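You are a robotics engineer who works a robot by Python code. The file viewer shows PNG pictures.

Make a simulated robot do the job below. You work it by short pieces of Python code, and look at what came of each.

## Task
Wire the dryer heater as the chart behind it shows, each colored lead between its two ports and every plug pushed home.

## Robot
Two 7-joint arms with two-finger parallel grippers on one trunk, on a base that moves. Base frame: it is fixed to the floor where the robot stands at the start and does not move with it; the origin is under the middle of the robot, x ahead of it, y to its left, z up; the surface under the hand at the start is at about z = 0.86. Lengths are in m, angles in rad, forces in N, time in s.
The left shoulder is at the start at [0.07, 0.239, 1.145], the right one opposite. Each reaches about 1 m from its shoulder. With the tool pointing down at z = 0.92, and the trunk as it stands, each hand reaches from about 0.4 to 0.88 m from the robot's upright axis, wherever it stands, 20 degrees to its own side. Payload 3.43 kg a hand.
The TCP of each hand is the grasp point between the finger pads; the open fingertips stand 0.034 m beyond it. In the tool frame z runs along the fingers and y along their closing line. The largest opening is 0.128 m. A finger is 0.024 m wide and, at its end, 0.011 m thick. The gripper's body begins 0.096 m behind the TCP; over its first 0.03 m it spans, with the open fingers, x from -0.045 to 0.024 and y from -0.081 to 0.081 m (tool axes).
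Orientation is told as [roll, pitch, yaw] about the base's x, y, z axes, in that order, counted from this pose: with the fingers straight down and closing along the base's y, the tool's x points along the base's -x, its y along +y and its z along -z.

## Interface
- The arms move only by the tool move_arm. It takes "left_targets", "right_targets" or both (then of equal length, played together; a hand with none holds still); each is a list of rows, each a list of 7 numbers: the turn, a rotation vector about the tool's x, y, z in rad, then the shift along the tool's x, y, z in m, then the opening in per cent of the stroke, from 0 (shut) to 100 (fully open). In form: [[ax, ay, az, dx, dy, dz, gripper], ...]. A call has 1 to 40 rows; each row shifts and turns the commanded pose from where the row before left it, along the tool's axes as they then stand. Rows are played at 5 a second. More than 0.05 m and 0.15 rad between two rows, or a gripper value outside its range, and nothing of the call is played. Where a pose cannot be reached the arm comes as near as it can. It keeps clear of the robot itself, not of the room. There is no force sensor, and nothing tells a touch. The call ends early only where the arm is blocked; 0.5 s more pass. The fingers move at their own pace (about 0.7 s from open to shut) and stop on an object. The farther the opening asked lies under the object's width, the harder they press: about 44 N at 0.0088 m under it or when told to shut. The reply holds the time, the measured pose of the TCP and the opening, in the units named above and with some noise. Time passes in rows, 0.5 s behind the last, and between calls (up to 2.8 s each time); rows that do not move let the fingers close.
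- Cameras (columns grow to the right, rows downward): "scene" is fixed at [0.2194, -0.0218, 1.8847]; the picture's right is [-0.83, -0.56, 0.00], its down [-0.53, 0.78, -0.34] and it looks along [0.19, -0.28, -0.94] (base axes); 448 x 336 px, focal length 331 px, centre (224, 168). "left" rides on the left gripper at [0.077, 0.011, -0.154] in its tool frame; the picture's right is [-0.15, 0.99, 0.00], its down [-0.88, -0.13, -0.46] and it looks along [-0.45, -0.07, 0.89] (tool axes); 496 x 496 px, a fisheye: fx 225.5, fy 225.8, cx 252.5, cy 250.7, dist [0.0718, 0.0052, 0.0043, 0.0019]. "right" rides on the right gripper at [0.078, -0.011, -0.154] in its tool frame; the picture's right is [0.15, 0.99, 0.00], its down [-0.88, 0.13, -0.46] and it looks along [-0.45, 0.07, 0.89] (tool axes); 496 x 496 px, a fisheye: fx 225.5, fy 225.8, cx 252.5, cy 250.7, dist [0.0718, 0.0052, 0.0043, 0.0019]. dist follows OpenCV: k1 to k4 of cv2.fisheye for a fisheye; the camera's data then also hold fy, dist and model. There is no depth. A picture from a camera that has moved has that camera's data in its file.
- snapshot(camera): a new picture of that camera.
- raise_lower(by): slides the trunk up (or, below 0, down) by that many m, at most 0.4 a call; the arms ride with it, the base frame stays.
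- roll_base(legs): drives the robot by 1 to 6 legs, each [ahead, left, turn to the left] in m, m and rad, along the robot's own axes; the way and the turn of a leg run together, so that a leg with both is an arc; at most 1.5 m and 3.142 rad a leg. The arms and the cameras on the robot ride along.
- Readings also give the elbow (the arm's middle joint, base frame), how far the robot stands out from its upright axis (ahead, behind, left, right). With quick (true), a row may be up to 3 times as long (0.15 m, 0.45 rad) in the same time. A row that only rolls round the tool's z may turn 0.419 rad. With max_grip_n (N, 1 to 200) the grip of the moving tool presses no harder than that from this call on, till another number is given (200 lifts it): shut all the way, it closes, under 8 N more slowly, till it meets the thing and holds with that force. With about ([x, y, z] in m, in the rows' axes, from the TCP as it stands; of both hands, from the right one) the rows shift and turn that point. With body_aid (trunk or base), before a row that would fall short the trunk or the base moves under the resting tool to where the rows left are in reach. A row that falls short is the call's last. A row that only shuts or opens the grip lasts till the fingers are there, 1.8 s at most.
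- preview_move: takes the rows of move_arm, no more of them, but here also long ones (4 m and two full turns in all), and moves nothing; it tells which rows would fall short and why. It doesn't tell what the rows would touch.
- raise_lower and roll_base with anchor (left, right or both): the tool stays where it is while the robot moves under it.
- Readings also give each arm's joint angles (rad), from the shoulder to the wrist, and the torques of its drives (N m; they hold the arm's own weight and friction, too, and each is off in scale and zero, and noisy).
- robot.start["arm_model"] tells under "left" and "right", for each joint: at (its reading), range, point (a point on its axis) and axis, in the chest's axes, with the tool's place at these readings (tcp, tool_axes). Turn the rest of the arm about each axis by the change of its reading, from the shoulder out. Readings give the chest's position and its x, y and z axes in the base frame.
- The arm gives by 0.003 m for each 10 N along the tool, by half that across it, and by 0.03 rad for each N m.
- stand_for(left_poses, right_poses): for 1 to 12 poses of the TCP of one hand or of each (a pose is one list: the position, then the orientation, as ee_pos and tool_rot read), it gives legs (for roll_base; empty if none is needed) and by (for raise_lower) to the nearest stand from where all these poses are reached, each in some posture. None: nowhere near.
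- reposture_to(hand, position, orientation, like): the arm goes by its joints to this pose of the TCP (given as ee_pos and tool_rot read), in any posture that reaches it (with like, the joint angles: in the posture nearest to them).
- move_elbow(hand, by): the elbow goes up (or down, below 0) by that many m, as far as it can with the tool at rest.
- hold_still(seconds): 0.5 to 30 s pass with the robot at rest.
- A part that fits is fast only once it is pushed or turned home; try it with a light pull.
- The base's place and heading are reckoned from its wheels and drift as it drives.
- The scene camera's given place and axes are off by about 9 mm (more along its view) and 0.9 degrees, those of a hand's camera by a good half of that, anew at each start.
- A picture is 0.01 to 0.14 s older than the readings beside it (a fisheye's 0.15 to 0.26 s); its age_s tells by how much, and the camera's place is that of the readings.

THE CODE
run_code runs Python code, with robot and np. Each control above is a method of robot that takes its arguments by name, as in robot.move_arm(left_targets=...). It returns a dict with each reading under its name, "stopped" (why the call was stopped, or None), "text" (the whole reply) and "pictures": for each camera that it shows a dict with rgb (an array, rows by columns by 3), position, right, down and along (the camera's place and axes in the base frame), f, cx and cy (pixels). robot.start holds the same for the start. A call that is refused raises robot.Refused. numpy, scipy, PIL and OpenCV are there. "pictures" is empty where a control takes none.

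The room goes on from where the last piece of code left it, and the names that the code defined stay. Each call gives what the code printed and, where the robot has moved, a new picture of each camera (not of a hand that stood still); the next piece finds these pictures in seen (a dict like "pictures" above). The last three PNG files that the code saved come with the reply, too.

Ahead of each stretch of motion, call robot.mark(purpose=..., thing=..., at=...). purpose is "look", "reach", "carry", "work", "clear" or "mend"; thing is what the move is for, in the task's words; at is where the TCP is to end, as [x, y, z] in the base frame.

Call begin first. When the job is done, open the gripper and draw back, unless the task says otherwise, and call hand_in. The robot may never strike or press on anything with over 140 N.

Request:
begin()

```text
The code runs in /workdir/runs/start0.
clock: 0.0
left_ee_pos: [0.5133, -0.0953, 1.2336]
left_tool_rot: [0.002, -0.001, 0.002]
left_opening: 0.1281
left_joint angles: [2.046, 0.019, -1.316, 1.351, -1.141, 1.901, -1.674]
left_joint torques: [27.02, 6.18, 5.81, -0.92, 0.22, 0.11, -0.04]
left_elbow: [0.4477, 0.215, 1.3477]
right_ee_pos: [0.3711, -0.4745, 1.2185]
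right_tool_rot: [0.001, 0.002, 0.0]
right_opening: 0.1276
right_joint angles: [0.162, 2.126, 0.278, 1.95, -0.887, 1.735, -2.67]
right_joint torques: [6.68, 18.07, 7.73, -4.67, 0.11, 0.18, -0.02]
right_elbow: [0.0606, -0.5998, 1.3801]
trunk travel left (down, up): [-0.625, 0.315]
robot x, y, heading: [0.0014, -0.0001, -0.002]
stands out: [0.562, 0.299, 0.303, 0.688]
chest position: [0.0033, -0.003, 1.1443]
chest axes: [[1.0, 0.0, -0.003], [0.0, 1.0, 0.0021], [0.003, -0.0021, 1.0]]
at 0 s; pictures: scene, right, left
```

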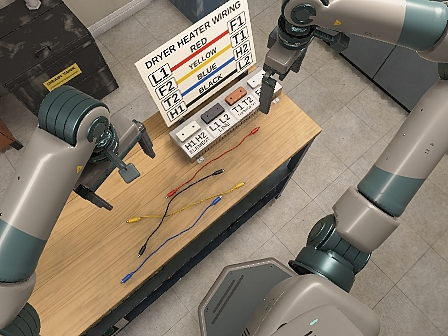

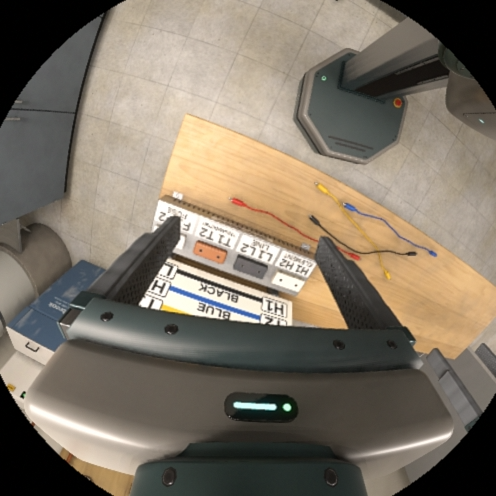

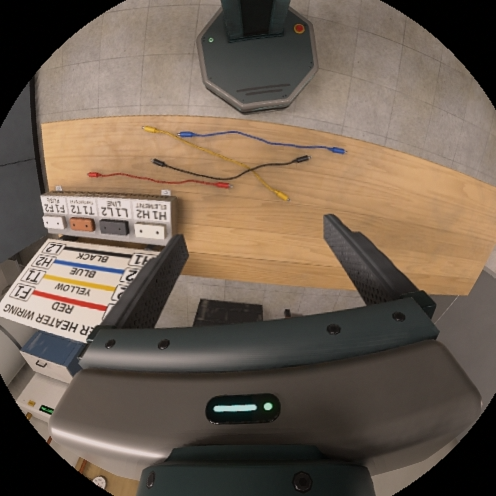

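```python
from PIL import Image
import cv2, json
print(robot.start.keys())
for k,v in robot.start['pictures'].items():
    print(k,{a:(b if a!='rgb' else b.shape) for a,b in v.items()})
print(robot.start['arm_model'])
def crop(p,box,s,name):
    im=Image.fromarray(p['rgb'] if isinstance(p,dict) else p).crop(box)
    im=im.resize((int(im.width*s),int(im.height*s)),Image.BICUBIC); im.save(name)
P0=robot.start['pictures']
crop(P0['scene'],(100,0,330,300),4,'a.png')
crop(P0['left'],(0,100,360,360),3.5,'b.png')
crop(P0['right'],(140,160,450,340),4,'c.png')
```

```text
dict_keys(['stopped', 'text', 'clock', 'left_ee_pos', 'left_tool_rot', 'left_opening', 'left_joint angles', 'left_joint torques', 'left_elbow', 'right_ee_pos', 'right_tool_rot', 'right_opening', 'right_joint angles', 'right_joint torques', 'right_elbow', 'trunk travel left (down, up)', 'robot x, y, heading', 'stands out', 'chest position', 'chest axes', 'pictures', 'arm_model'])
scene {'position': array([ 0.2194, -0.0218,  1.8847]), 'right': array([-0.827 , -0.5622,  0.    ]), 'down': array([-0.5292,  0.7784, -0.3377]), 'along': array([ 0.1898, -0.2793, -0.9413]), 'f': 330.7, 'cx': 224.0, 'cy': 168.0, 'age_s': 0.07, 'rgb': (336, 448, 3)}
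right {'position': array([ 0.2924, -0.4875,  1.3723]), 'right': array([-0.1448,  0.9895,  0.0013]), 'down': array([0.8815, 0.1283, 0.4544]), 'along': array([ 0.4494,  0.0669, -0.8907]), 'f': 225.5, 'cx': 252.5, 'cy': 250.7, 'fy': 225.8, 'dist': array([0.0718, 0.0052, 0.0043, 0.0019]), 'model': 'fisheye', 'age_s': 0.241, 'rgb': (496, 496, 3)}
left {'position': array([ 0.4366, -0.0848,  1.3863]), 'right': array([0.1453, 0.9894, 0.0014]), 'down': array([ 0.8813, -0.13  ,  0.4544]), 'along': array([ 0.4497, -0.0648, -0.8908]), 'f': 225.5, 'cx': 252.5, 'cy': 250.7, 'fy': 225.8, 'dist': array([0.0718, 0.0052, 0.0043, 0.0019]), 'model': 'fisheye', 'age_s': 0.217, 'rgb': (496, 496, 3)}
{'left': {'at': [2.0457, 0.01955, -1.31668, 1.35123, -1.14162, 1.90136, -1.67429], 'range': [[-1.15192, 2.96706], [-0.40143, 2.56563], [-2.56563, 2.56563], [0.03491, 2.51327], [-2.86234, 2.86234], [-2.00713, 2.00713], [-3.00197, 3.00197]], 'point': [[0.0666, 0.1657, 0.0002], [0.0666, 0.2419, 0.0001], [0.1806, 0.2445, 0.0592], [0.4436, 0.2191, 0.2047], [0.4831, 0.1254, 0.2531], [0.5053, -0.0897, 0.3282], [0.5056, -0.0899, 0.2732]], 'axis': [[0.0, -1.0, 0.0021], [-0.46, 0.0019, 0.8879], [-0.8878, -0.0205, -0.4599], [0.4496, -0.2531, -0.8566], [-0.0969, 0.9395, -0.3285], [0.9945, 0.1044, 0.0052], [-0.0056, 0.0035, 1.0]], 'slides': [False, False, False, False, False, False, False], 'tcp': [0.5066, -0.0905, 0.0922], 'tool_axes': [[-1.0, -0.0011, -0.0056], [-0.0011, 1.0, -0.0035], [0.0056, -0.0035, -1.0]]}, 'right': {'at': [0.16162, 2.12581, 0.27768, 1.94971, -0.88575, 1.73521, -2.66983], 'range': [[-1.15192, 2.96706], [-0.40143, 2.56563], [-2.56563, 2.56563], [0.03491, 2.51327], [-2.86234, 2.86234], [-2.00713, 2.00713], [-3.00197, 3.00197]], 'point': [[0.0665, -0.1609, 0.0009], [0.0665, -0.237, 0.0011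], [0.0554, -0.3461, 0.0681], [0.0593, -0.5959, 0.2371], [0.1622, -0.5716, 0.2756], [0.3631, -0.4688, 0.3138], [0.3634, -0.469, 0.2588]], 'axis': [[0.0, -1.0, 0.0021], [-0.9865, -0.0003, -0.1639], [-0.0864, -0.8488, 0.5216], [-0.4044, 0.5083, 0.7603], [0.8779, 0.4489, 0.1668], [-0.4545, 0.8907, -0.0051], [0.0051, -0.0031, -1.0]], 'slides': [False, False, False, False, False, False, False], 'tcp': [0.3643, -0.4696, 0.0778], 'tool_axes': [[-1.0, -0.0001, -0.0051], [0.0, 1.0, -0.0031], [0.0051, -0.0031, -1.0]]}}
at 0 s; pictures: a.png, b.png, c.png
```

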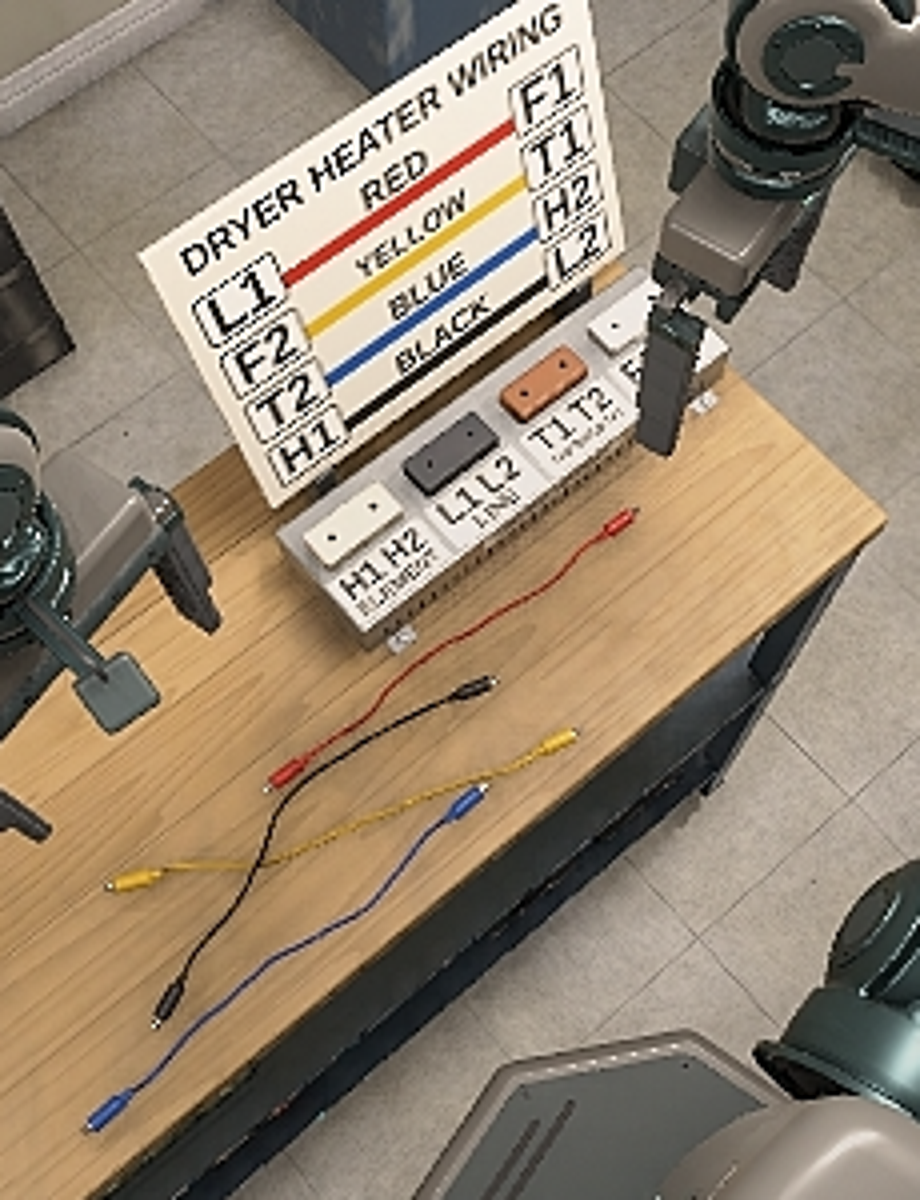

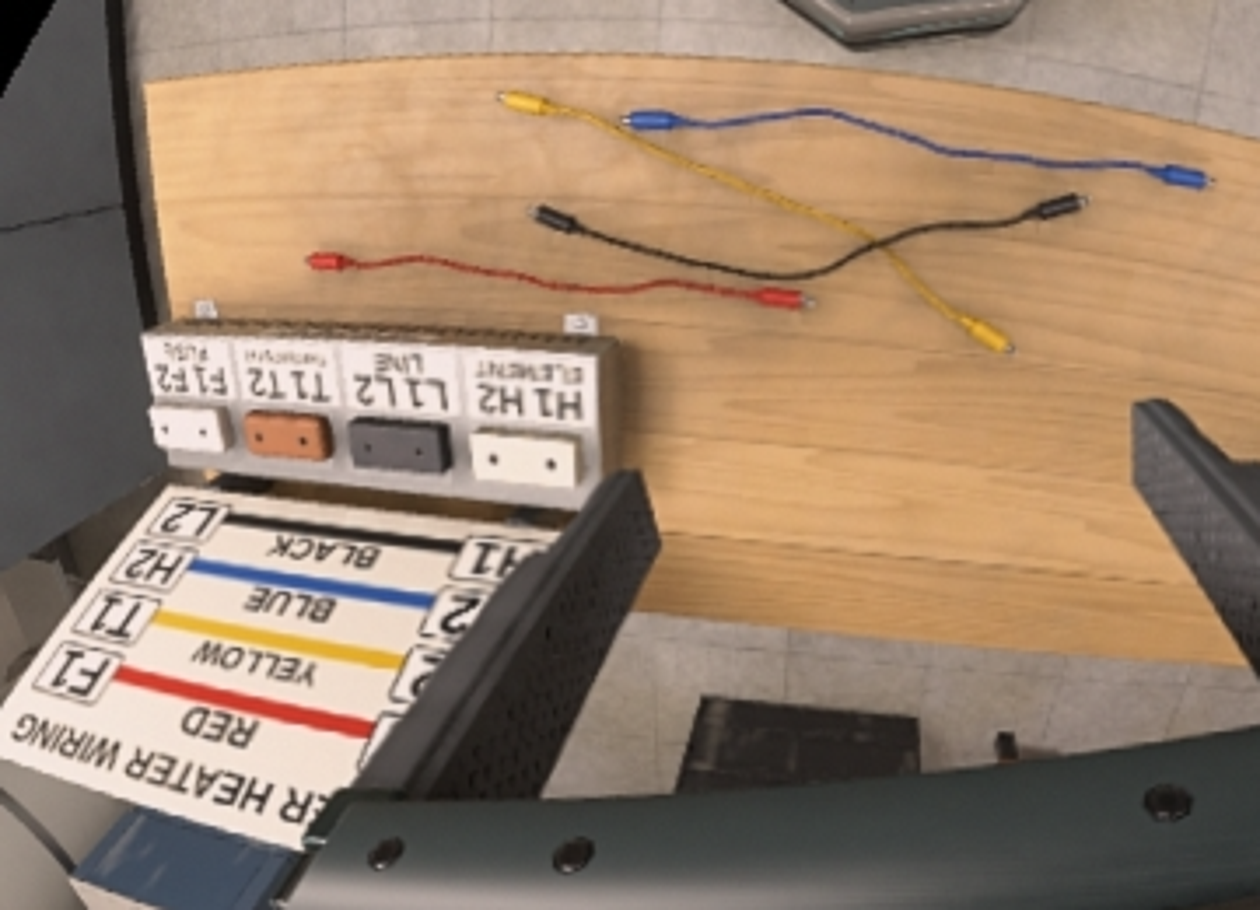

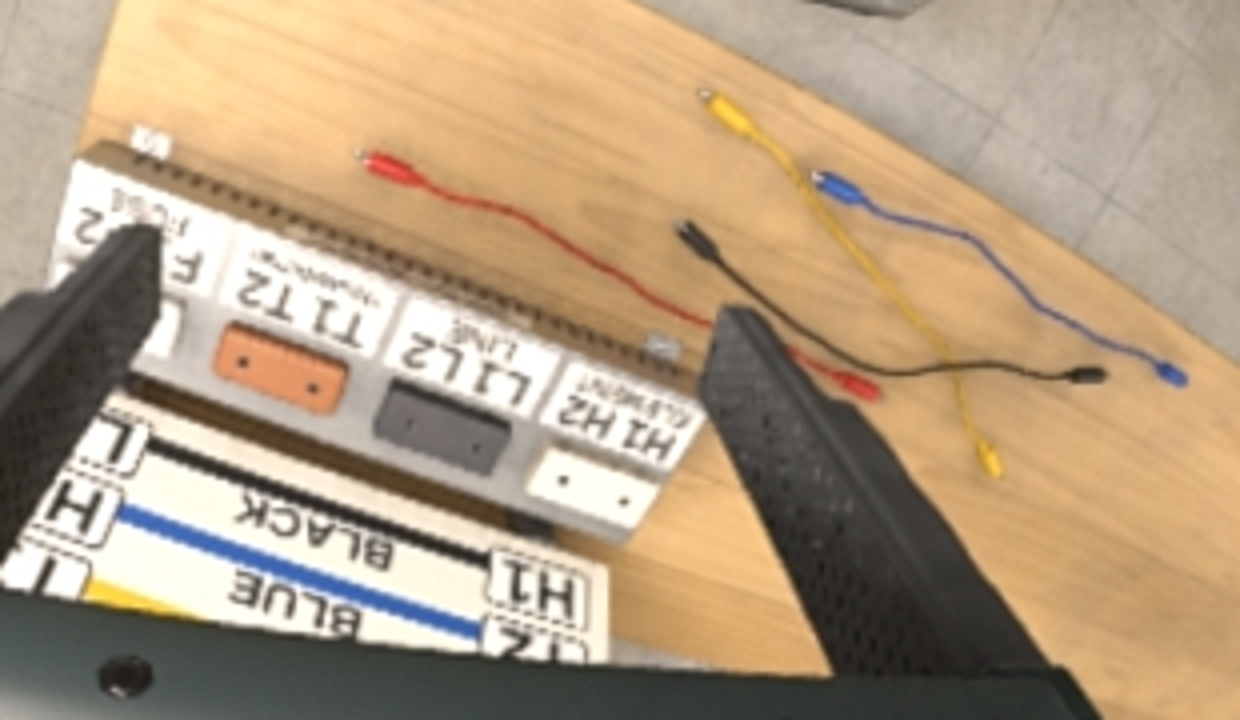

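```python
from scipy.spatial.transform import Rotation as Rot
np.set_printoptions(precision=4,suppress=True,linewidth=160)
def camR(p): return np.stack([p['right'],p['down'],p['along']],1)
def raycam(p,uv):
    u,v=uv
    if p.get('model')=='fisheye':
        x=(u-p['cx'])/p['f']; y=(v-p['cy'])/p['fy']; td=np.hypot(x,y); k=p['dist']; t=td
        for _ in range(20):
            f=t*(1+k[0]*t**2+k[1]*t**4+k[2]*t**6+k[3]*t**8)-td
            t-=f/(1+3*k[0]*t**2+5*k[1]*t**4+7*k[2]*t**6+9*k[3]*t**8)
        s=np.sin(t)/max(td,1e-9)
        return np.array([x*s,y*s,np.cos(t)])
    d=np.array([(u-p['cx'])/p['f'],(v-p['cy'])/p['f'],1]); return d/np.linalg.norm(d)
def ray(p,uv):
    d=camR(p)@raycam(p,uv); return np.array(p['position']),d/np.linalg.norm(d)
def proj(p,X):
    X=np.asarray(X,float); c=(X-p['position'])@camR(p)
    if p.get('model')=='fisheye':
        r=np.hypot(c[...,0],c[...,1]); t=np.arctan2(r,c[...,2]); k=p['dist']
        td=t*(1+k[0]*t**2+k[1]*t**4+k[2]*t**6+k[3]*t**8); r=np.maximum(r,1e-12)
        return np.stack([p['cx']+p['f']*td*c[...,0]/r,p['cy']+p['fy']*td*c[...,1]/r],-1)
    return np.stack([p['cx']+p['f']*c[...,0]/c[...,2],p['cy']+p['f']*c[...,1]/c[...,2]],-1)
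def onz(p,uv,z):
    o,d=ray(p,uv); return o+d*(z-o[2])/d[2]
def tri(obs):
    A=np.zeros((3,3));b=np.zeros(3);rs=[]
    for p,uv in obs:
        o,d=ray(p,uv); M=np.eye(3)-np.outer(d,d); A+=M;b+=M@o; rs.append((o,M))
    X=np.linalg.solve(A,b); return X,np.array([np.linalg.norm(M@(X-o)) for o,M in rs])
S=lambda x,y:(P0['scene'],(100+(x+.5)/4-.5,(y+.5)/4-.5))
L=lambda x,y:(P0['left'],((x+.5)/3.5-.5,100+(y+.5)/3.5-.5))
R_=lambda x,y:(P0['right'],(140+(x+.5)/4-.5,160+(y+.5)/4-.5))
pts={'H1':[S(333,538),L(551,464),R_(624,501)],'H2':[S(374,507),L(493,459),R_(563,481)],
'L1':[S(431,464),L(419,451),R_(476,446)],'L2':[S(471,435),L(367,447),R_(410,425)],
'T1':[S(524,393),L(303,441),R_(313,387)],'T2':[S(563,364),L(259,437),R_(243,361)],
'F1':[S(615,326),L(203,432)],
'redA':[S(620,522),L(327,262),R_(391,167)],'redB':[S(286,774),L(780,298),R_(858,385)],
'blkA':[S(473,689),L(556,219),R_(697,242)],'blkB':[S(169,1001),L(1059,207),R_(1088,375)],
'yelA':[S(557,742),L(526,103),R_(730,113)],'yelB':[S(135,880),L(986,334),R_(988,458)],
'bluA':[S(466,803),L(652,121),R_(839,187)],'bluB':[S(106,1112),L(1184,177),R_(1171,373)],
'boxFL':[S(365,632),L(598,352)],'boxBL':[S(277,534),R_(628,541)],'boxFR':[S(728,347),L(143,333),R_(78,157)],
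'tabcorner':[S(886,518),L(146,84)],
'chartBL':[S(273,508),R_(608,568)],
}
for k,o in pts.items():
    X,r=tri(o); print(k,X,r, tri(o[1:])[0] if len(o)>2 else '')
```

```text
H1 [ 0.5929 -0.3324  0.92  ] [0.0048 0.0012 0.0058] [ 0.5946 -0.3336  0.9212]
H2 [ 0.5819 -0.3733  0.9211] [0.0052 0.0013 0.0064] [ 0.5838 -0.3746  0.9223]
L1 [ 0.5658 -0.43    0.9209] [0.0041 0.0012 0.0053] [ 0.5678 -0.4306  0.9212]
L2 [ 0.5541 -0.4699  0.9239] [0.0053 0.0012 0.0063] [ 0.5568 -0.4708  0.9243]
T1 [ 0.5401 -0.5281  0.9209] [0.0042 0.0016 0.0054] [ 0.5423 -0.5287  0.921 ]
T2 [ 0.5288 -0.5693  0.9213] [0.0045 0.0019 0.0056] [ 0.5313 -0.5697  0.9211]
F1 [ 0.5126 -0.6312  0.9127] [0.002 0.002] 
redA [ 0.4233 -0.5016  0.8574] [0.006  0.0003 0.0061] [ 0.426  -0.5013  0.8593]
redB [ 0.5247 -0.1658  0.8508] [0.0059 0.0035 0.0058] [ 0.525  -0.1691  0.8563]
blkA [ 0.4414 -0.309   0.8534] [0.006  0.0025 0.007 ] [ 0.4432 -0.3107  0.8574]
blkB [0.49   0.0283 0.8488] [0.005  0.0037 0.0058] [0.4901 0.0225 0.8566]
yelA [ 0.3596 -0.3096  0.8544] [0.0067 0.0027 0.0066] [ 0.3624 -0.3112  0.8597]
yelB [ 0.5711 -0.0297  0.8481] [0.0053 0.0036 0.0056] [ 0.5704 -0.0345  0.8548]
bluA [ 0.3918 -0.2271  0.8519] [0.0065 0.0032 0.006 ] [ 0.3939 -0.2296  0.8577]
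bluB [0.4782 0.1185 0.8438] [0.0042 0.0041 0.0057] [0.4779 0.1108 0.8526]
boxFL [ 0.5268 -0.2847  0.8994] [0.0015 0.0015] 
boxBL [ 0.6405 -0.3151  0.8995] [0.004 0.004] 
boxFR [ 0.4272 -0.6755  0.8987] [0.0052 0.0018 0.0059] [ 0.4296 -0.6742  0.8999]
tabcorner [ 0.2323 -0.6473  0.8369] [0.0032 0.0032] 
chartBL [ 0.6518 -0.328   0.9148] [0.0048 0.0048]
at 0 s; pictures: none, as the robot has not moved
```

```python
def avgshot(cam,n=6):
    rs=[robot.snapshot(camera=cam) for _ in range(n)]
    ps=[r['pictures'][cam] for r in rs]
    p=dict(ps[0]); p['rgb']=np.mean([q['rgb'].astype(float) for q in ps],0).round().astype(np.uint8)
    p['rgbf']=np.mean([q['rgb'].astype(np.float32) for q in ps],0)
    p['position']=np.mean([q['position'] for q in ps],0)
    Rm=Rot.from_matrix(np.array([camR(q) for q in ps])).mean().as_matrix()
    p['right'],p['down'],p['along']=Rm.T
    return p,rs
A0={}
for c in ['scene','left','right']:
    A0[c],rs=avgshot(c,6)
    print(c,rs[0].keys())
    print(np.array([r['pictures'][c]['position'] for r in rs]).std(0),np.array([r['pictures'][c]['along'] for r in rs]).std(0))
print(rs[-1]['text'])
crop(A0['left'],(130,115,250,205),10,'a.png')
crop(A0['left'],(210,130,360,210),8,'b.png')
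crop(A0['right'],(220,170,380,270),8,'c.png')
```

```text
scene dict_keys(['stopped', 'text', 'taken', 'pictures'])
[0. 0. 0.] [0. 0. 0.]
left dict_keys(['stopped', 'text', 'taken', 'pictures'])
[0. 0. 0.] [0. 0. 0.]
right dict_keys(['stopped', 'text', 'taken', 'pictures'])
[0. 0. 0.] [0. 0. 0.]
taken
at 0 s; pictures: a.png, b.png, c.png
```

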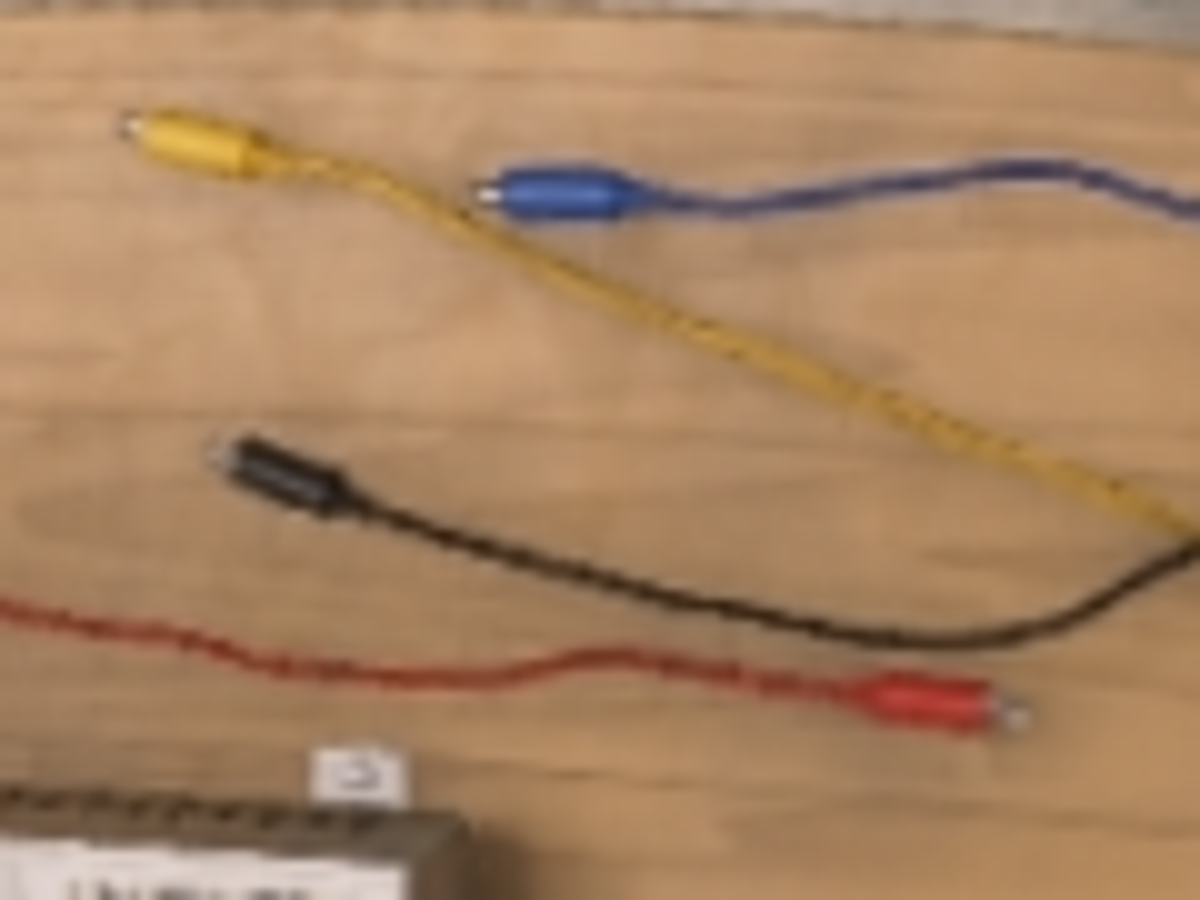

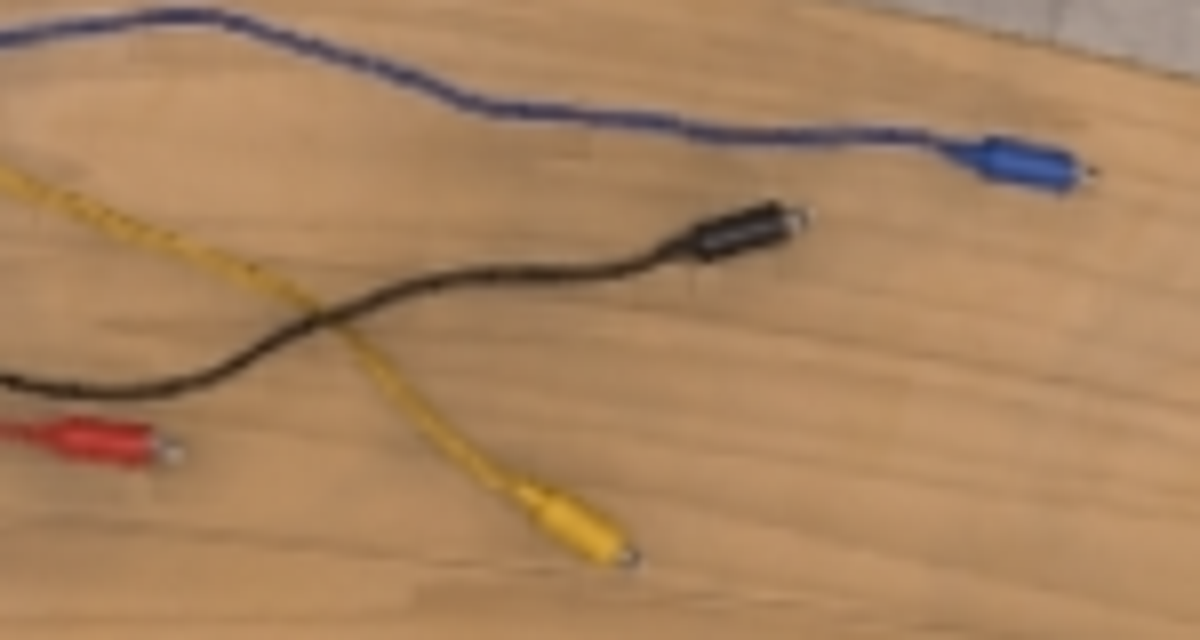

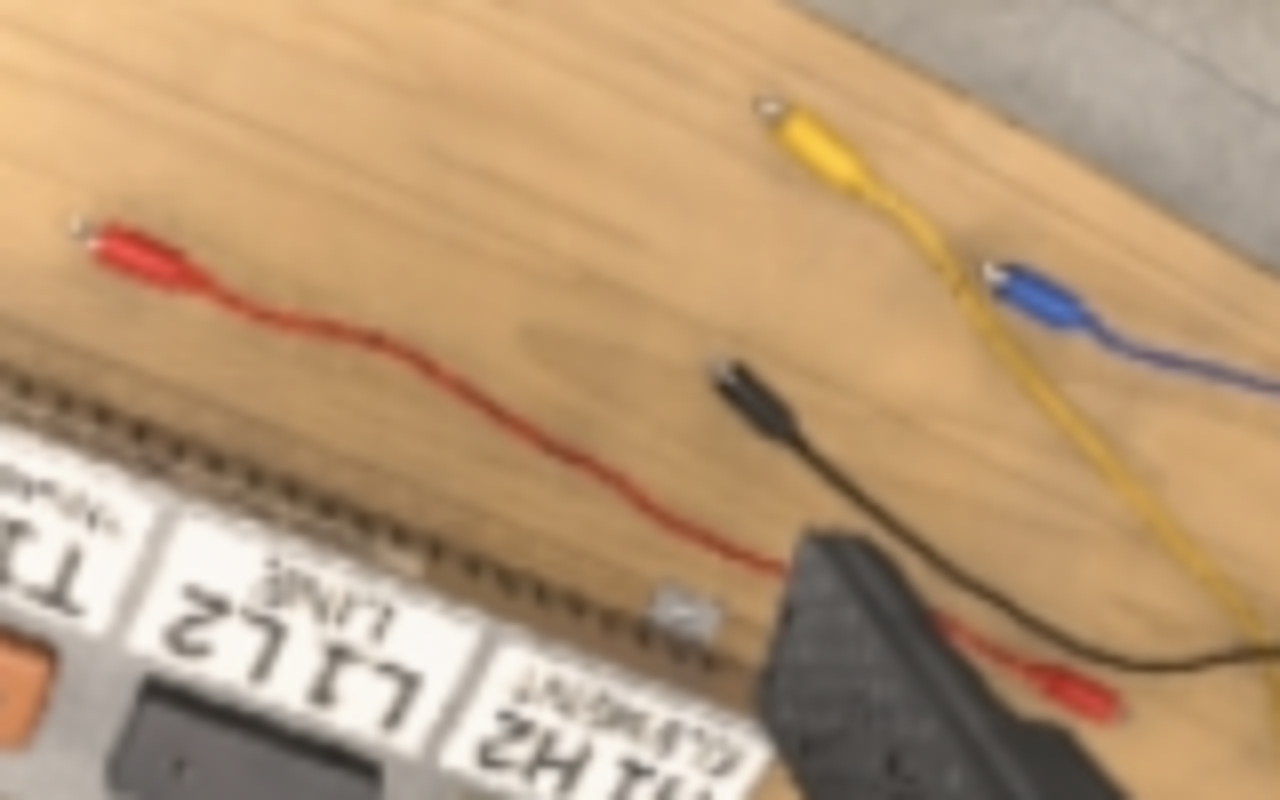

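```python
def ortho(p,z,x0,x1,y0,y1,res,name=None,grid=0.05):
    xs=np.arange(x1,x0,-res); ys=np.arange(y1,y0,-res)
    X,Y=np.meshgrid(xs,ys,indexing='ij')
    uv=proj(p,np.stack([X,Y,np.full_like(X,z)],-1)).astype(np.float32)
    im=cv2.remap(p['rgb'],uv[...,0],uv[...,1],cv2.INTER_CUBIC)
    if grid:
        for g in np.arange(np.ceil(x0/grid)*grid,x1,grid):
            r=int(round((x1-g)/res)); im[max(r,0):r+1,::4]=(0,255,255); cv2.putText(im,'%.3f'%g,(2,r-2),0,.4,(0,0,255),1)
        for g in np.arange(np.ceil(y0/grid)*grid,y1,grid):
            c=int(round((y1-g)/res)); im[::4,max(c,0):c+1]=(0,255,255); cv2.putText(im,'%.3f'%g,(c+2,12),0,.4,(0,0,255),1)
    if name: Image.fromarray(im).save(name)
    return im
ortho(A0['left'],0.857,0.25,0.72,-0.75,0.2,0.0007,'a.png')
ortho(A0['scene'],0.857,0.25,0.72,-0.75,0.2,0.0007,'b.png')
# chart corners
print(tri([S(273,508),R_(608,568)]), tri([S(622,250),L(168,486)]))
print(tri([S(513,128),L(115,673)]), tri([S(527,182),L(153,617)]),tri([S(535,235),L(190,565),R_(118,512)]))
```

```text
(array([ 0.6518, -0.328 ,  0.9148]), array([0.0048, 0.0048])) (array([ 0.5485, -0.7001,  0.9133]), array([0.001, 0.001]))
(array([ 0.621, -0.631,  1.08 ]), array([0.0018, 0.0018])) (array([ 0.6072, -0.6305,  1.0308]), array([0.0024, 0.0024])) (array([ 0.5928, -0.6212,  0.9905]), array([0.0047, 0.0022, 0.0063]))
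at 0 s; pictures: a.png, b.png
```

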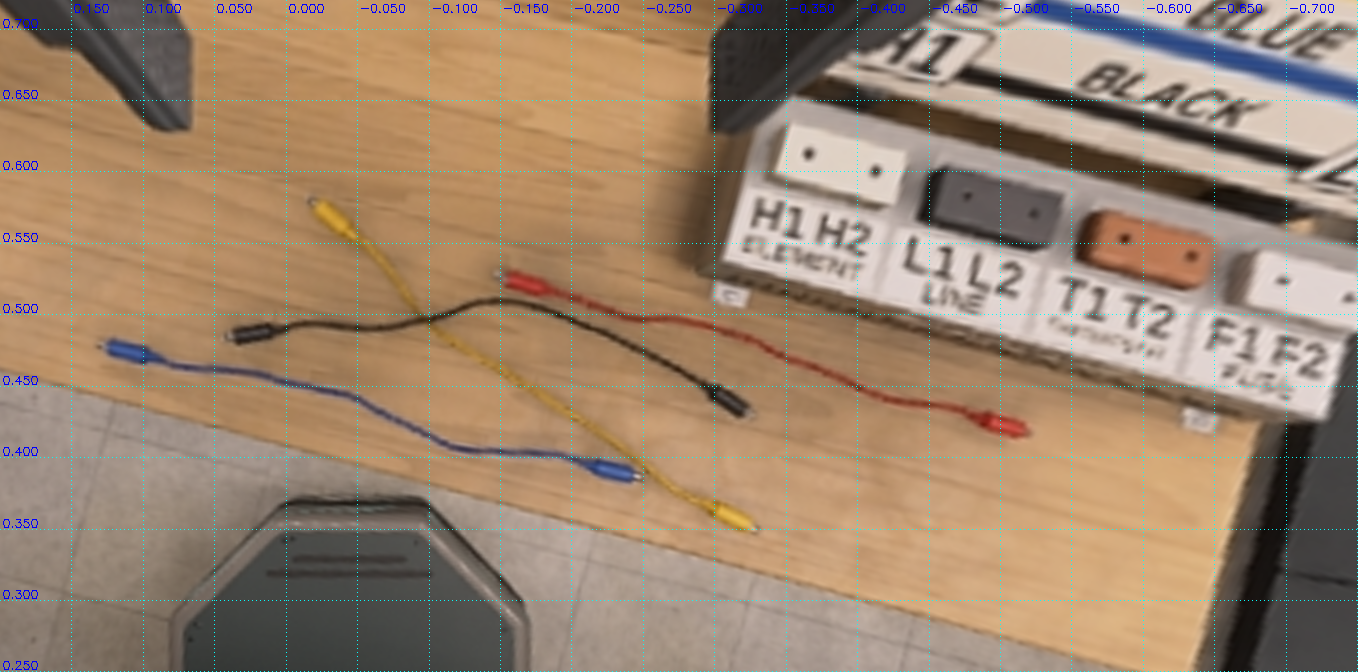

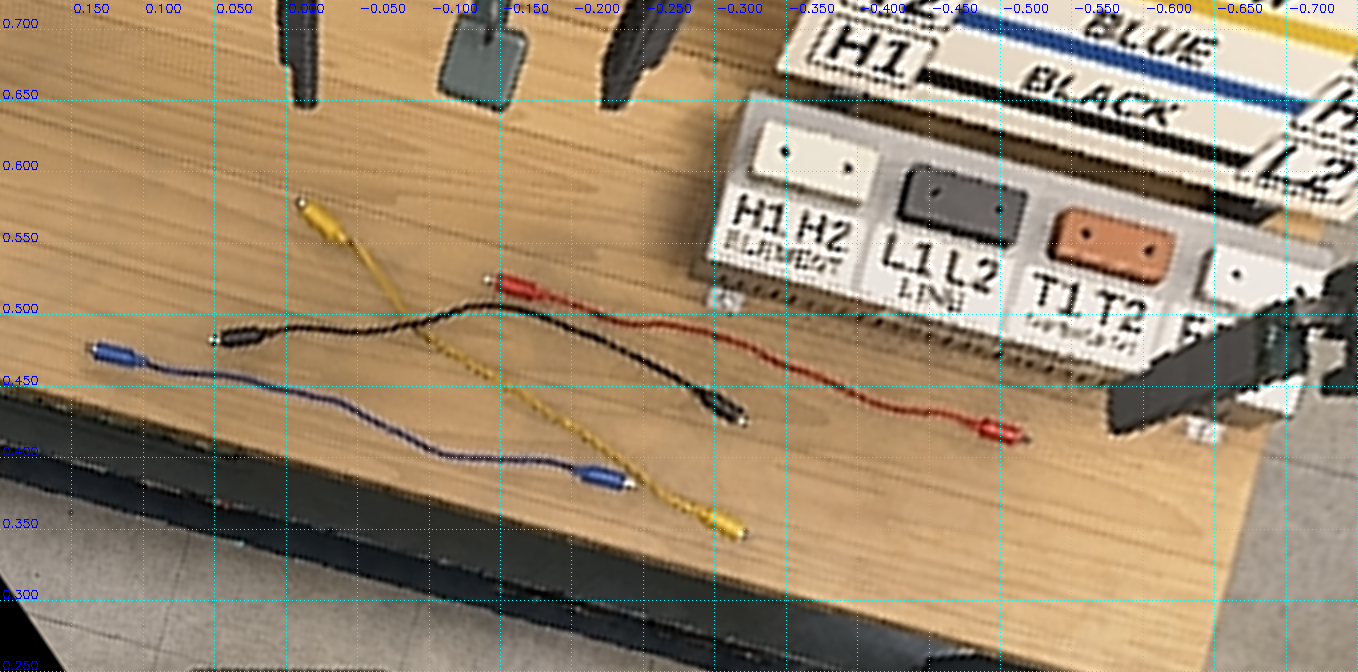

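```python
from scipy.optimize import least_squares
AM=robot.start['arm_model']
R0=np.diag([-1.,1,-1])
def rpy2R(r): return Rot.from_euler('xyz',r).as_matrix()@R0
def R2rpy(R): return Rot.from_matrix(R@R0.T).as_euler('xyz')
def rod(a,t):
    K=np.array([[0,-a[2],a[1]],[a[2],0,-a[0]],[-a[1],a[0],0]]); return np.eye(3)+np.sin(t)*K+(1-np.cos(t))*K@K
MD={}
for h in AM:
    m=AM[h]; ax=np.array(m['axis']); ax/=np.linalg.norm(ax,axis=1)[:,None]
    MD[h]=dict(at=np.array(m['at']),rng=np.array(m['range']),pt=np.array(m['point']),ax=ax,tcp=np.array(m['tcp']),R=Rot.from_matrix(np.array(m['tool_axes']).T).as_matrix())
def fk(h,q,ch):
    m=MD[h]; R=ch[1].copy(); t=np.array(ch[0],float); P=[];A=[]
    for i in range(7):
        P.append(R@m['pt'][i]+t); A.append(R@m['ax'][i])
        Ri=rod(m['ax'][i],q[i]-m['at'][i]); t=t+R@(m['pt'][i]-Ri@m['pt'][i]); R=R@Ri
    return R@m['tcp']+t,R@m['R'],np.array(P),np.array(A)
def chest(r): return (np.array(r['chest position']),np.array(r['chest axes']).T)
def ik(h,p,R,q0,ch,it=60,cen=0.0):
    m=MD[h]; q=np.array(q0,float); mid=m['rng'].mean(1); hw=(m['rng'][:,1]-m['rng'][:,0])/2
    for k in range(it):
        x,Rr,P,A=fk(h,q,ch); e=np.r_[p-x,0.3*Rot.from_matrix(R@Rr.T).as_rotvec()]
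        if np.linalg.norm(e)<1e-4 and (cen==0 or k>10): break
        J=np.r_[np.cross(A,x-P).T,0.3*A.T]; Ji=J.T@np.linalg.inv(J@J.T+1e-4*np.eye(6))
        dq=Ji@e
        if cen and k<=8: 
            s=(q-mid)/hw; dq+=(np.eye(7)-Ji@J)@(-cen*s**5)
        dq*=min(1,0.4/np.abs(dq).max()); q=np.clip(q+dq,m['rng'][:,0]+.02,m['rng'][:,1]-.02)
    return q,np.linalg.norm(e)
ch0=chest(robot.start)
for h in MD: print(fk(h,robot.start[h+'_joint angles'],ch0)[:2],robot.start[h+'_ee_pos'])
DOWN=np.array([0,0,-1.])
def Rpick(ang,th):
    a=np.array([np.cos(ang),np.sin(ang),0]); z=np.cos(th)*DOWN+np.sin(th)*a; x=-np.sin(th)*DOWN+np.cos(th)*a
    return np.stack([x,np.cross(z,x),z],1)
def Rins(yaw,th):
    hh=np.array([np.cos(yaw),np.sin(yaw),0]); z=np.cos(th)*hh+np.sin(th)*DOWN; x=-np.sin(th)*hh+np.cos(th)*DOWN
    return np.stack([x,np.cross(z,x),z],1)
d2r=np.pi/180
plugs={'redA':(0.422,-0.503,-102),'redB':(0.523,-0.168,78),'blkA':(0.44,-0.311,-122),'blkB':(0.487,0.024,100),'yelA':(0.359,-0.313,-115),'yelB':(0.569,-0.031,47),'bluA':(0.39,-0.229,-101),'bluB':(0.475,0.112,77)}
ports={'H1':(0.594,-0.333),'H2':(0.583,-0.374),'L1':(0.568,-0.431),'L2':(0.557,-0.471),'T1':(0.542,-0.528),'T2':(0.531,-0.569),'F1':(0.516,-0.626),'F2':(0.505,-0.666)}
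def path(h,q,ch,p1,R1,n=14,cen=.3):
    p0,Ra,_,_=fk(h,q,ch); rv=Rot.from_matrix(R1@Ra.T).as_rotvec(); worst=0;mm=9;mj=0
    for s in np.linspace(0,1,n+1)[1:]:
        qq=q; q,e=ik(h,p0+(p1-p0)*s,Rot.from_rotvec(rv*s).as_matrix()@Ra,q,ch,cen=cen); worst=max(worst,e); mj=max(mj,np.abs(q-qq).max())
        mm=min(mm,np.minimum(q-MD[h]['rng'][:,0],MD[h]['rng'][:,1]-q).min())
    return q,worst,mm,mj
def simseq(h,seq,ch,th=45*d2r,yaw=-15*d2r):
    q=np.array(robot.start[h+'_joint angles'])
    for s in seq:
        if s in plugs:
            R=Rpick(plugs[s][2]*d2r,th); p=np.r_[plugs[s][:2],0.857]
        else: R=Rins(yaw,th); p=np.r_[ports[s],0.945]
        q,w,mm,mj=path(h,q,ch,p-0.03*R[:,2],R)
        print(h,s,'err %.3f margin %.2f step %.2f'%(w,mm,mj),q.round(2),fk(h,q,ch)[2][3].round(2))
simseq('right',['redB','L1','redA','F1','blkB','H1','blkA','L2','yelB','T1','yelA','F2','bluB','H2','bluA','T2'],ch0)
```

```text
(array([ 0.5098, -0.0941,  1.2351]), array([[-1.    , -0.0006,  0.0023],
       [-0.0006,  1.    , -0.0023],
       [-0.0023, -0.0023, -1.    ]])) [0.5133, -0.0953, 1.2336]
(array([ 0.3679, -0.4729,  1.2202]), array([[-1.    , -0.0004,  0.0034],
       [-0.0004,  1.    , -0.0023],
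       [-0.0034, -0.0023, -1.    ]])) [0.3711, -0.4745, 1.2185]
right redB err 0.000 margin 0.12 step 0.17 [-1.03  2.27  0.49  2.11 -0.4   0.23 -1.39] [ 0.33 -0.56  1.27]
right L1 err 0.000 margin 0.11 step 0.25 [-0.61  2.    0.35  2.4  -2.44  1.06 -1.41] [ 0.2  -0.62  1.28]
right redA err 0.068 margin 0.02 step 0.19 [-0.93  2.55  0.22  2.21 -1.67  1.3  -2.98] [ 0.38 -0.47  1.33]
right F1 err 0.000 margin 0.04 step 0.19 [ 0.44  1.93 -0.79  2.15 -2.25  0.6  -1.99] [ 0.03 -0.65  1.27]
right blkB err 0.000 margin 0.22 step 0.39 [ 1.19  0.66 -1.36  2.02 -1.48  0.97 -0.53] [ 0.4  -0.48  1.02]
right H1 err 0.000 margin 0.10 step 0.13 [ 1.66  1.08 -1.72  2.41 -2.38  1.53 -1.5 ] [ 0.3  -0.6   1.16]
right blkA err 0.000 margin 0.13 step 0.13 [ 1.76  0.55 -2.11  1.95 -1.33  1.84 -2.81] [ 0.45 -0.44  1.2 ]
right L2 err 0.000 margin 0.14 step 0.11 [ 1.39  1.48 -1.41  2.38 -2.34  1.28 -1.87] [ 0.14 -0.66  1.14]
right yelB err 0.000 margin 0.13 step 0.19 [ 1.05  0.7  -1.24  2.27 -2.38  1.17  0.69] [ 0.37 -0.49  0.98]
right T1 err 0.000 margin 0.16 step 0.20 [ 1.25  1.62 -1.3   2.32 -2.29  1.11 -2.  ] [ 0.08 -0.67  1.15]
right yelA err 0.000 margin 0.15 step 0.17 [ 1.77  0.56 -2.14  2.26 -1.35  1.79 -2.63] [ 0.44 -0.44  1.2 ]
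right F2 err 0.000 margin 0.15 step 0.19 [ 0.88  1.88 -1.11  2.07 -2.06  0.65 -2.31] [-0.   -0.66  1.22]
right bluB err 0.000 margin 0.12 step 0.22 [ 1.1   0.46 -1.34  2.2  -2.15  1.07  0.34] [ 0.43 -0.4   0.97]
right H2 err 0.000 margin 0.09 step 0.18 [ 1.6   1.21 -1.64  2.42 -2.39  1.48 -1.61] [ 0.25 -0.63  1.15]
right bluA err 0.000 margin 0.09 step 0.12 [ 1.78  0.28 -2.13  2.18 -1.34  1.76 -2.7 ] [ 0.48 -0.33  1.22]
right T2 err 0.000 margin 0.11 step 0.13 [ 1.23  1.71 -1.3   2.25 -2.24  1.   -2.1 ] [ 0.05 -0.67  1.16]
at 0 s; pictures: none, as the robot has not moved
```

```python
import time
def chest_at(x,y,hd,dz): 
    Rz=Rot.from_euler('z',hd).as_matrix(); return (np.array([x,y,ch0[0][2]+dz]),Rz)
def evalseq(h,seq,ch,th=45*d2r,yaw=-15*d2r,verbose=False):
    q=np.array(robot.start[h+'_joint angles']); W=0;M=9;Z=9;J=0
    for s in seq:
        if s in plugs: R=Rpick(plugs[s][2]*d2r,th); p=np.r_[plugs[s][:2],0.857]
        else: R=Rins(yaw,th); p=np.r_[ports[s],0.945]
        q,w,mm,mj=path(h,q,ch,p-0.03*R[:,2],R,n=8,cen=.5)
        el=fk(h,q,ch)[2][3]
        if verbose: print(h,s,'err %.3f margin %.2f step %.2f'%(w,mm,mj),q.round(2),el.round(2))
        W=max(W,w);M=min(M,mm);Z=min(Z,el[2]);J=max(J,mj)
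    return np.array([W,M,Z,J]).round(2)
SR=['redB','L1','blkB','H1','yelB','T1','bluB','H2']; SL=['redA','F1','blkA','L2','yelA','F2','bluA','T2']
t=time.time()
for (x,y,hd) in [(-0.03,-0.2,-15),(-0.08,-0.3,-15),(-0.12,-0.2,-15),(-0.15,-0.3,-15),(0,-0.15,-25)]:
    for dz in [0,0.12,0.24]:
        ch=chest_at(x,y,hd*d2r,dz)
        print((x,y,hd,dz),evalseq('right',SR,ch),evalseq('left',SL,ch,yaw=-35*d2r))
print(time.time()-t)
```

```text
(-0.03, -0.2, -15, 0) [0.56 0.02 1.29 0.64] [0.   0.1  1.01 0.31]
(-0.03, -0.2, -15, 0.12) [0.65 0.02 1.4  1.05] [0.   0.08 1.05 0.33]
(-0.03, -0.2, -15, 0.24) [0.78 0.02 1.51 0.69] [0.   0.05 1.11 0.35]
(-0.08, -0.3, -15, 0) [0.69 0.02 1.28 1.19] [0.   0.24 1.03 0.31]
(-0.08, -0.3, -15, 0.12) [0.77 0.02 1.39 1.17] [0.   0.26 1.07 0.33]
(-0.08, -0.3, -15, 0.24) [0.92 0.02 1.52 0.71] [0.   0.03 1.12 0.35]
(-0.12, -0.2, -15, 0) [0.58 0.02 1.29 0.77] [0.   0.14 1.03 0.31]
(-0.12, -0.2, -15, 0.12) [0.65 0.02 1.4  0.66] [0.   0.12 1.07 0.32]
(-0.12, -0.2, -15, 0.24) [0.75 0.02 1.51 0.94] [0.   0.06 1.13 0.34]
(-0.15, -0.3, -15, 0) [0.7  0.02 1.29 0.71] [0.   0.39 1.04 0.31]
(-0.15, -0.3, -15, 0.12) [0.77 0.02 1.39 0.95] [0.   0.34 1.09 0.32]
(-0.15, -0.3, -15, 0.24) [0.88 0.02 1.51 0.81] [0.   0.12 1.14 0.34]
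(0, -0.15, -25, 0) [0.57 0.02 1.29 0.65] [0.04 0.02 1.   0.32]
(0, -0.15, -25, 0.12) [0.67 0.02 1.39 1.05] [0.   0.13 1.03 0.34]
(0, -0.15, -25, 0.24) [1.   0.02 1.51 0.77] [0.   0.1  1.09 0.36]
24.29620885848999
at 0 s; pictures: none, as the robot has not moved
```

```python
def evalseq(h,seq,ch,q0,th=45*d2r,yaw=-15*d2r,verbose=False):
    q=np.array(q0); W=0;M=9;Z=9;J=0
    for i,s in enumerate(seq):
        if s in plugs: R=Rpick(plugs[s][2]*d2r,th); p=np.r_[plugs[s][:2],0.857]
        else: R=Rins(yaw,th); p=np.r_[ports[s],0.945]
        q,w,mm,mj=path(h,q,ch,p-0.03*R[:,2],R,n=8,cen=.5)
        el=fk(h,q,ch)[2][3]
        if verbose: print(h,s,'err %.3f margin %.2f step %.2f'%(w,mm,mj),q.round(2),el.round(2))
        W=max(W,w);M=min(M,mm);Z=min(Z,el[2]);J=max(J,mj)
    return np.array([W,M,Z,J]).round(2)
qR0=[1.19,0.66,-1.36,2.02,-1.48,0.97,-0.53]
for (x,y,hd) in [(-0.08,-0.3,-15),(-0.12,-0.2,-15),(-0.15,-0.3,-15),(-0.1,-0.22,-8)]:
    for dz in [0,0.12]:
        ch=chest_at(x,y,hd*d2r,dz)
        print((x,y,hd,dz),evalseq('right',SR,ch,qR0,yaw=0*d2r),evalseq('left',SL,ch,robot.start['left_joint angles'],yaw=-30*d2r))
ch=chest_at(-0.12,-0.25,-15*d2r,0.08)
evalseq('right',SR,ch,qR0,yaw=0,verbose=True);evalseq('left',SL,ch,robot.start['left_joint angles'],yaw=-30*d2r,verbose=True)
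def poses(seq,yaw,th=45*d2r):
    out=[]
    for s in seq:
        if s in plugs: R=Rpick(plugs[s][2]*d2r,th); p=np.r_[plugs[s][:2],0.857]
        else: R=Rins(yaw,th); p=np.r_[ports[s],0.945]
        out.append([float(v) for v in np.r_[p-0.03*R[:,2],R2rpy(R)]])
    return out
print(robot.stand_for(left_poses=poses(SL,-30*d2r),right_poses=poses(SR,0)))
print(robot.stand_for(right_poses=poses(SR+SL[::2],-15*d2r)))
```

```text
(-0.08, -0.3, -15, 0) [0.14 0.02 1.03 0.37] [0.   0.24 1.03 0.31]
(-0.08, -0.3, -15, 0.12) [0.16 0.02 1.07 0.36] [0.   0.27 1.07 0.33]
(-0.12, -0.2, -15, 0) [0.   0.07 1.03 0.37] [0.   0.1  1.03 0.31]
(-0.12, -0.2, -15, 0.12) [0.   0.04 1.08 0.34] [0.   0.08 1.07 0.32]
(-0.15, -0.3, -15, 0) [0.21 0.02 1.04 0.36] [0.   0.35 1.04 0.31]
(-0.15, -0.3, -15, 0.12) [0.79 0.02 1.09 0.72] [0.   0.32 1.09 0.32]
(-0.1, -0.22, -8, 0) [0.   0.19 1.03 0.37] [0.01 0.02 1.03 0.3 ]
(-0.1, -0.22, -8, 0.12) [0.   0.17 1.07 0.37] [0.02 0.02 1.07 0.32]
right redB err 0.000 margin 0.50 step 0.11 [ 1.17  0.1  -1.45  1.33 -1.59  0.85 -0.56] [ 0.26 -0.61  1.06]
right L1 err 0.000 margin 0.39 step 0.19 [ 1.55  0.39 -1.81  1.88 -2.47  1.18 -1.64] [ 0.24 -0.73  1.21]
right blkB err 0.027 margin 0.02 step 0.22 [ 1.21 -0.38 -1.49  0.7  -1.26  1.02 -1.12] [ 0.28 -0.41  1.09]
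right H1 err 0.000 margin 0.08 step 0.21 [ 1.61  0.14 -1.87  1.71 -2.41  1.17 -1.54] [ 0.29 -0.63  1.23]
right yelB err 0.000 margin 0.16 step 0.35 [ 1.24 -0.24 -1.64  1.19 -2.26  0.75  0.57] [ 0.29 -0.47  1.09]
right T1 err 0.000 margin 0.27 step 0.34 [ 1.48  0.63 -1.72  1.98 -2.48  1.13 -1.8 ] [ 0.17 -0.81  1.19]
right bluB err 0.084 margin 0.02 step 0.26 [ 1.17 -0.38 -1.57  0.93 -1.77  0.74 -0.28] [ 0.27 -0.4   1.07]
right H2 err 0.000 margin 0.09 step 0.19 [ 1.59  0.24 -1.85  1.79 -2.43  1.18 -1.57] [ 0.27 -0.68  1.23]
left redA err 0.000 margin 0.43 step 0.32 [ 1.16  0.43 -1.46  1.67 -1.66  0.8  -0.41] [0.4  0.01 1.07]
left F1 err 0.000 margin 0.31 step 0.15 [ 1.61 -0.09 -1.88  1.47 -2.33  1.16 -1.54] [ 0.4  -0.21  1.23]
left blkA err 0.000 margin 0.40 step 0.15 [ 1.11  0.73 -1.36  1.64 -1.2   1.11 -1.19] [0.37 0.14 1.08]
left L2 err 0.000 margin 0.41 step 0.18 [ 1.57  0.29 -1.83  1.82 -2.45  1.19 -1.6 ] [ 0.44 -0.05  1.22]
left yelA err 0.000 margin 0.53 step 0.16 [ 1.01  0.83 -1.33  1.98 -1.44  0.95 -0.82] [0.34 0.18 1.07]
left F2 err 0.000 margin 0.21 step 0.16 [ 1.59 -0.19 -1.87  1.35 -2.3   1.15 -1.58] [ 0.38 -0.25  1.23]
left bluA err 0.000 margin 0.34 step 0.21 [ 0.92  1.06 -1.27  2.06 -1.47  0.83 -0.74] [0.29 0.26 1.09]
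left T2 err 0.000 margin 0.45 step 0.18 [ 1.61  0.05 -1.88  1.62 -2.38  1.17 -1.53] [ 0.42 -0.16  1.23]
{'stopped': None, 'text': 'legs: [[0.0, -0.225, 0.0], [0.0, 0.0, -0.262]]\nby: 0.0', 'legs': [[0.0, -0.225, 0.0], [0.0, 0.0, -0.262]], 'by': 0.0, 'pictures': {}}
{'stopped': None, 'text': 'legs: []\nby: 0.0', 'legs': [], 'by': 0.0, 'pictures': {}}
at 0 s; pictures: scene
```

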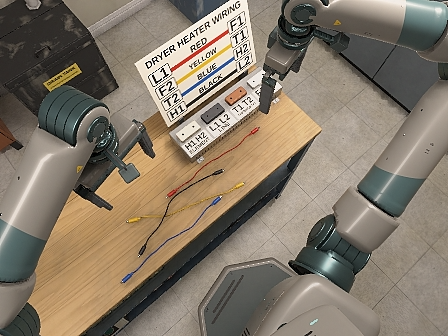

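```python
for uv in [(408,110),(335,50),(447,80)]: print(onz(A0['scene'],uv,0))
for uv in [(103,18),(85,110),(72,260)]: print(onz(A0['right'],uv,0))
ortho(A0['right'],0.0,-1.0,1.2,-1.8,0.8,0.003,'a.png',grid=0.2)
Image.fromarray(A0['right']['rgb']).resize((992,992),Image.BICUBIC).save('b.png')
```

```text
[-0.1599 -1.5787  0.    ]
[ 0.4515 -1.7342  0.    ]
[-0.2832 -1.9378 -0.    ]
[-0.432  -1.4964  0.    ]
[ 0.1453 -1.5843  0.    ]
[ 1.2904 -1.8747  0.    ]
at 0 s; pictures: a.png, b.png
```

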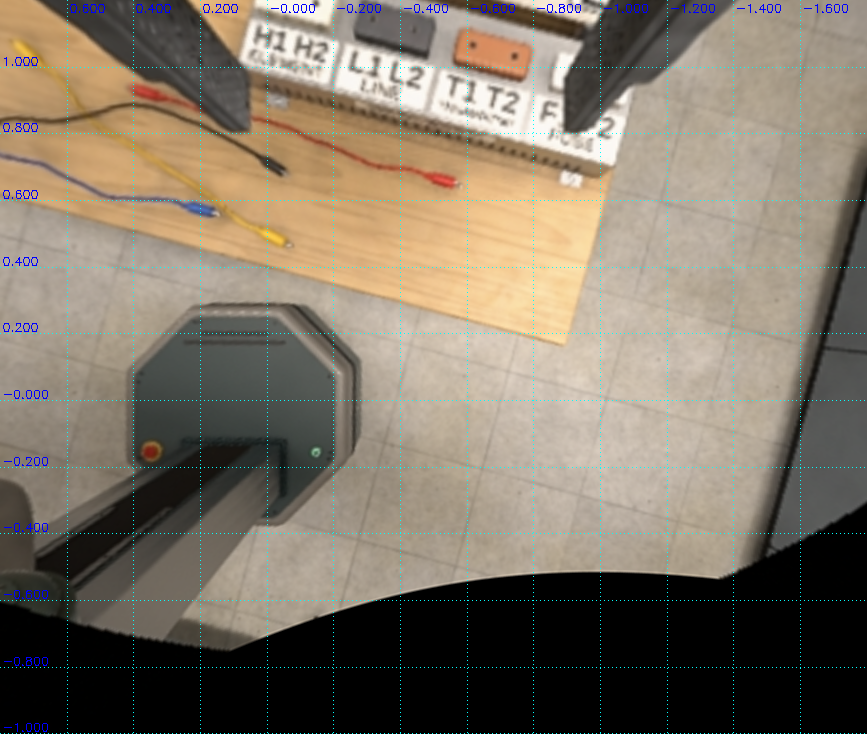

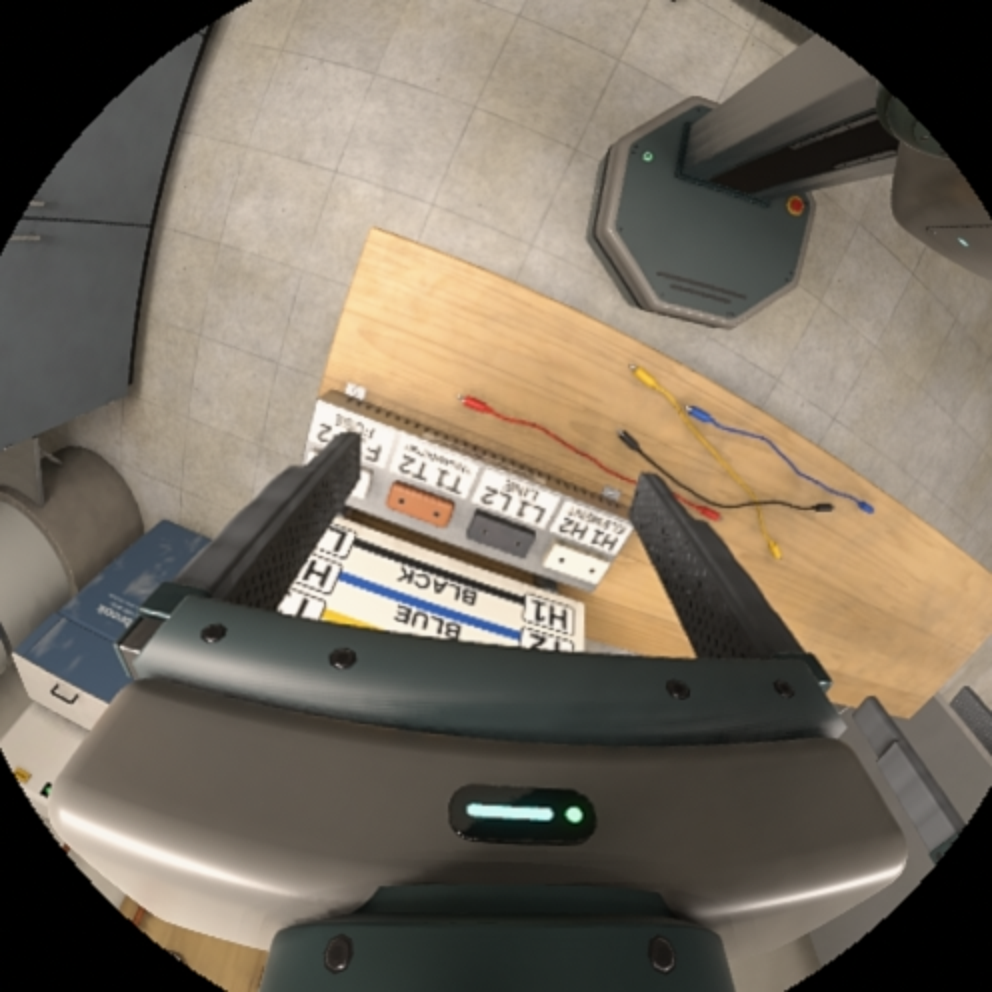

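```python
LOG=[robot.start]
def keep(r):
    global ST
    ST=r; LOG.append(r)
    if r.get('stopped'): print('STOPPED',r['stopped'])
    return r
robot.mark(purpose='reach',thing='black lead',at=[0.487,0.0,0.88])
r=keep(robot.roll_base(legs=[[-0.045,-0.212,-0.22]]))
print(r['text'])
```

```text
clock: 2.2
left_ee_pos: [0.4138, -0.4146, 1.2338]
left_tool_rot: [0.002, -0.001, -0.211]
left_opening: 0.1281
left_joint angles: [2.047, 0.017, -1.318, 1.347, -1.141, 1.902, -1.676]
left_joint torques: [26.71, 6.98, 5.83, -1.05, 0.2, 0.16, -0.12]
left_elbow: [0.4156, -0.093, 1.3488]
right_ee_pos: [0.1974, -0.7533, 1.2163]
right_tool_rot: [0.005, 0.002, -0.211]
right_opening: 0.1276
right_joint angles: [0.161, 2.124, 0.278, 1.95, -0.885, 1.735, -2.67]
right_joint torques: [6.22, 18.98, 8.32, -4.07, 0.23, 0.16, 0.01]
right_elbow: [-0.1339, -0.8113, 1.3819]
trunk travel left (down, up): [-0.625, 0.315]
robot x, y, heading: [-0.0694, -0.212, -0.209]
stands out: [0.561, 0.299, 0.301, 0.691]
chest position: [-0.0656, -0.2146, 1.1444]
chest axes: [[0.9777, -0.2098, -0.0026], [0.2098, 0.9777, 0.0037], [0.0018, -0.0041, 1.0]]
at 2 s; pictures: scene, right, left
```

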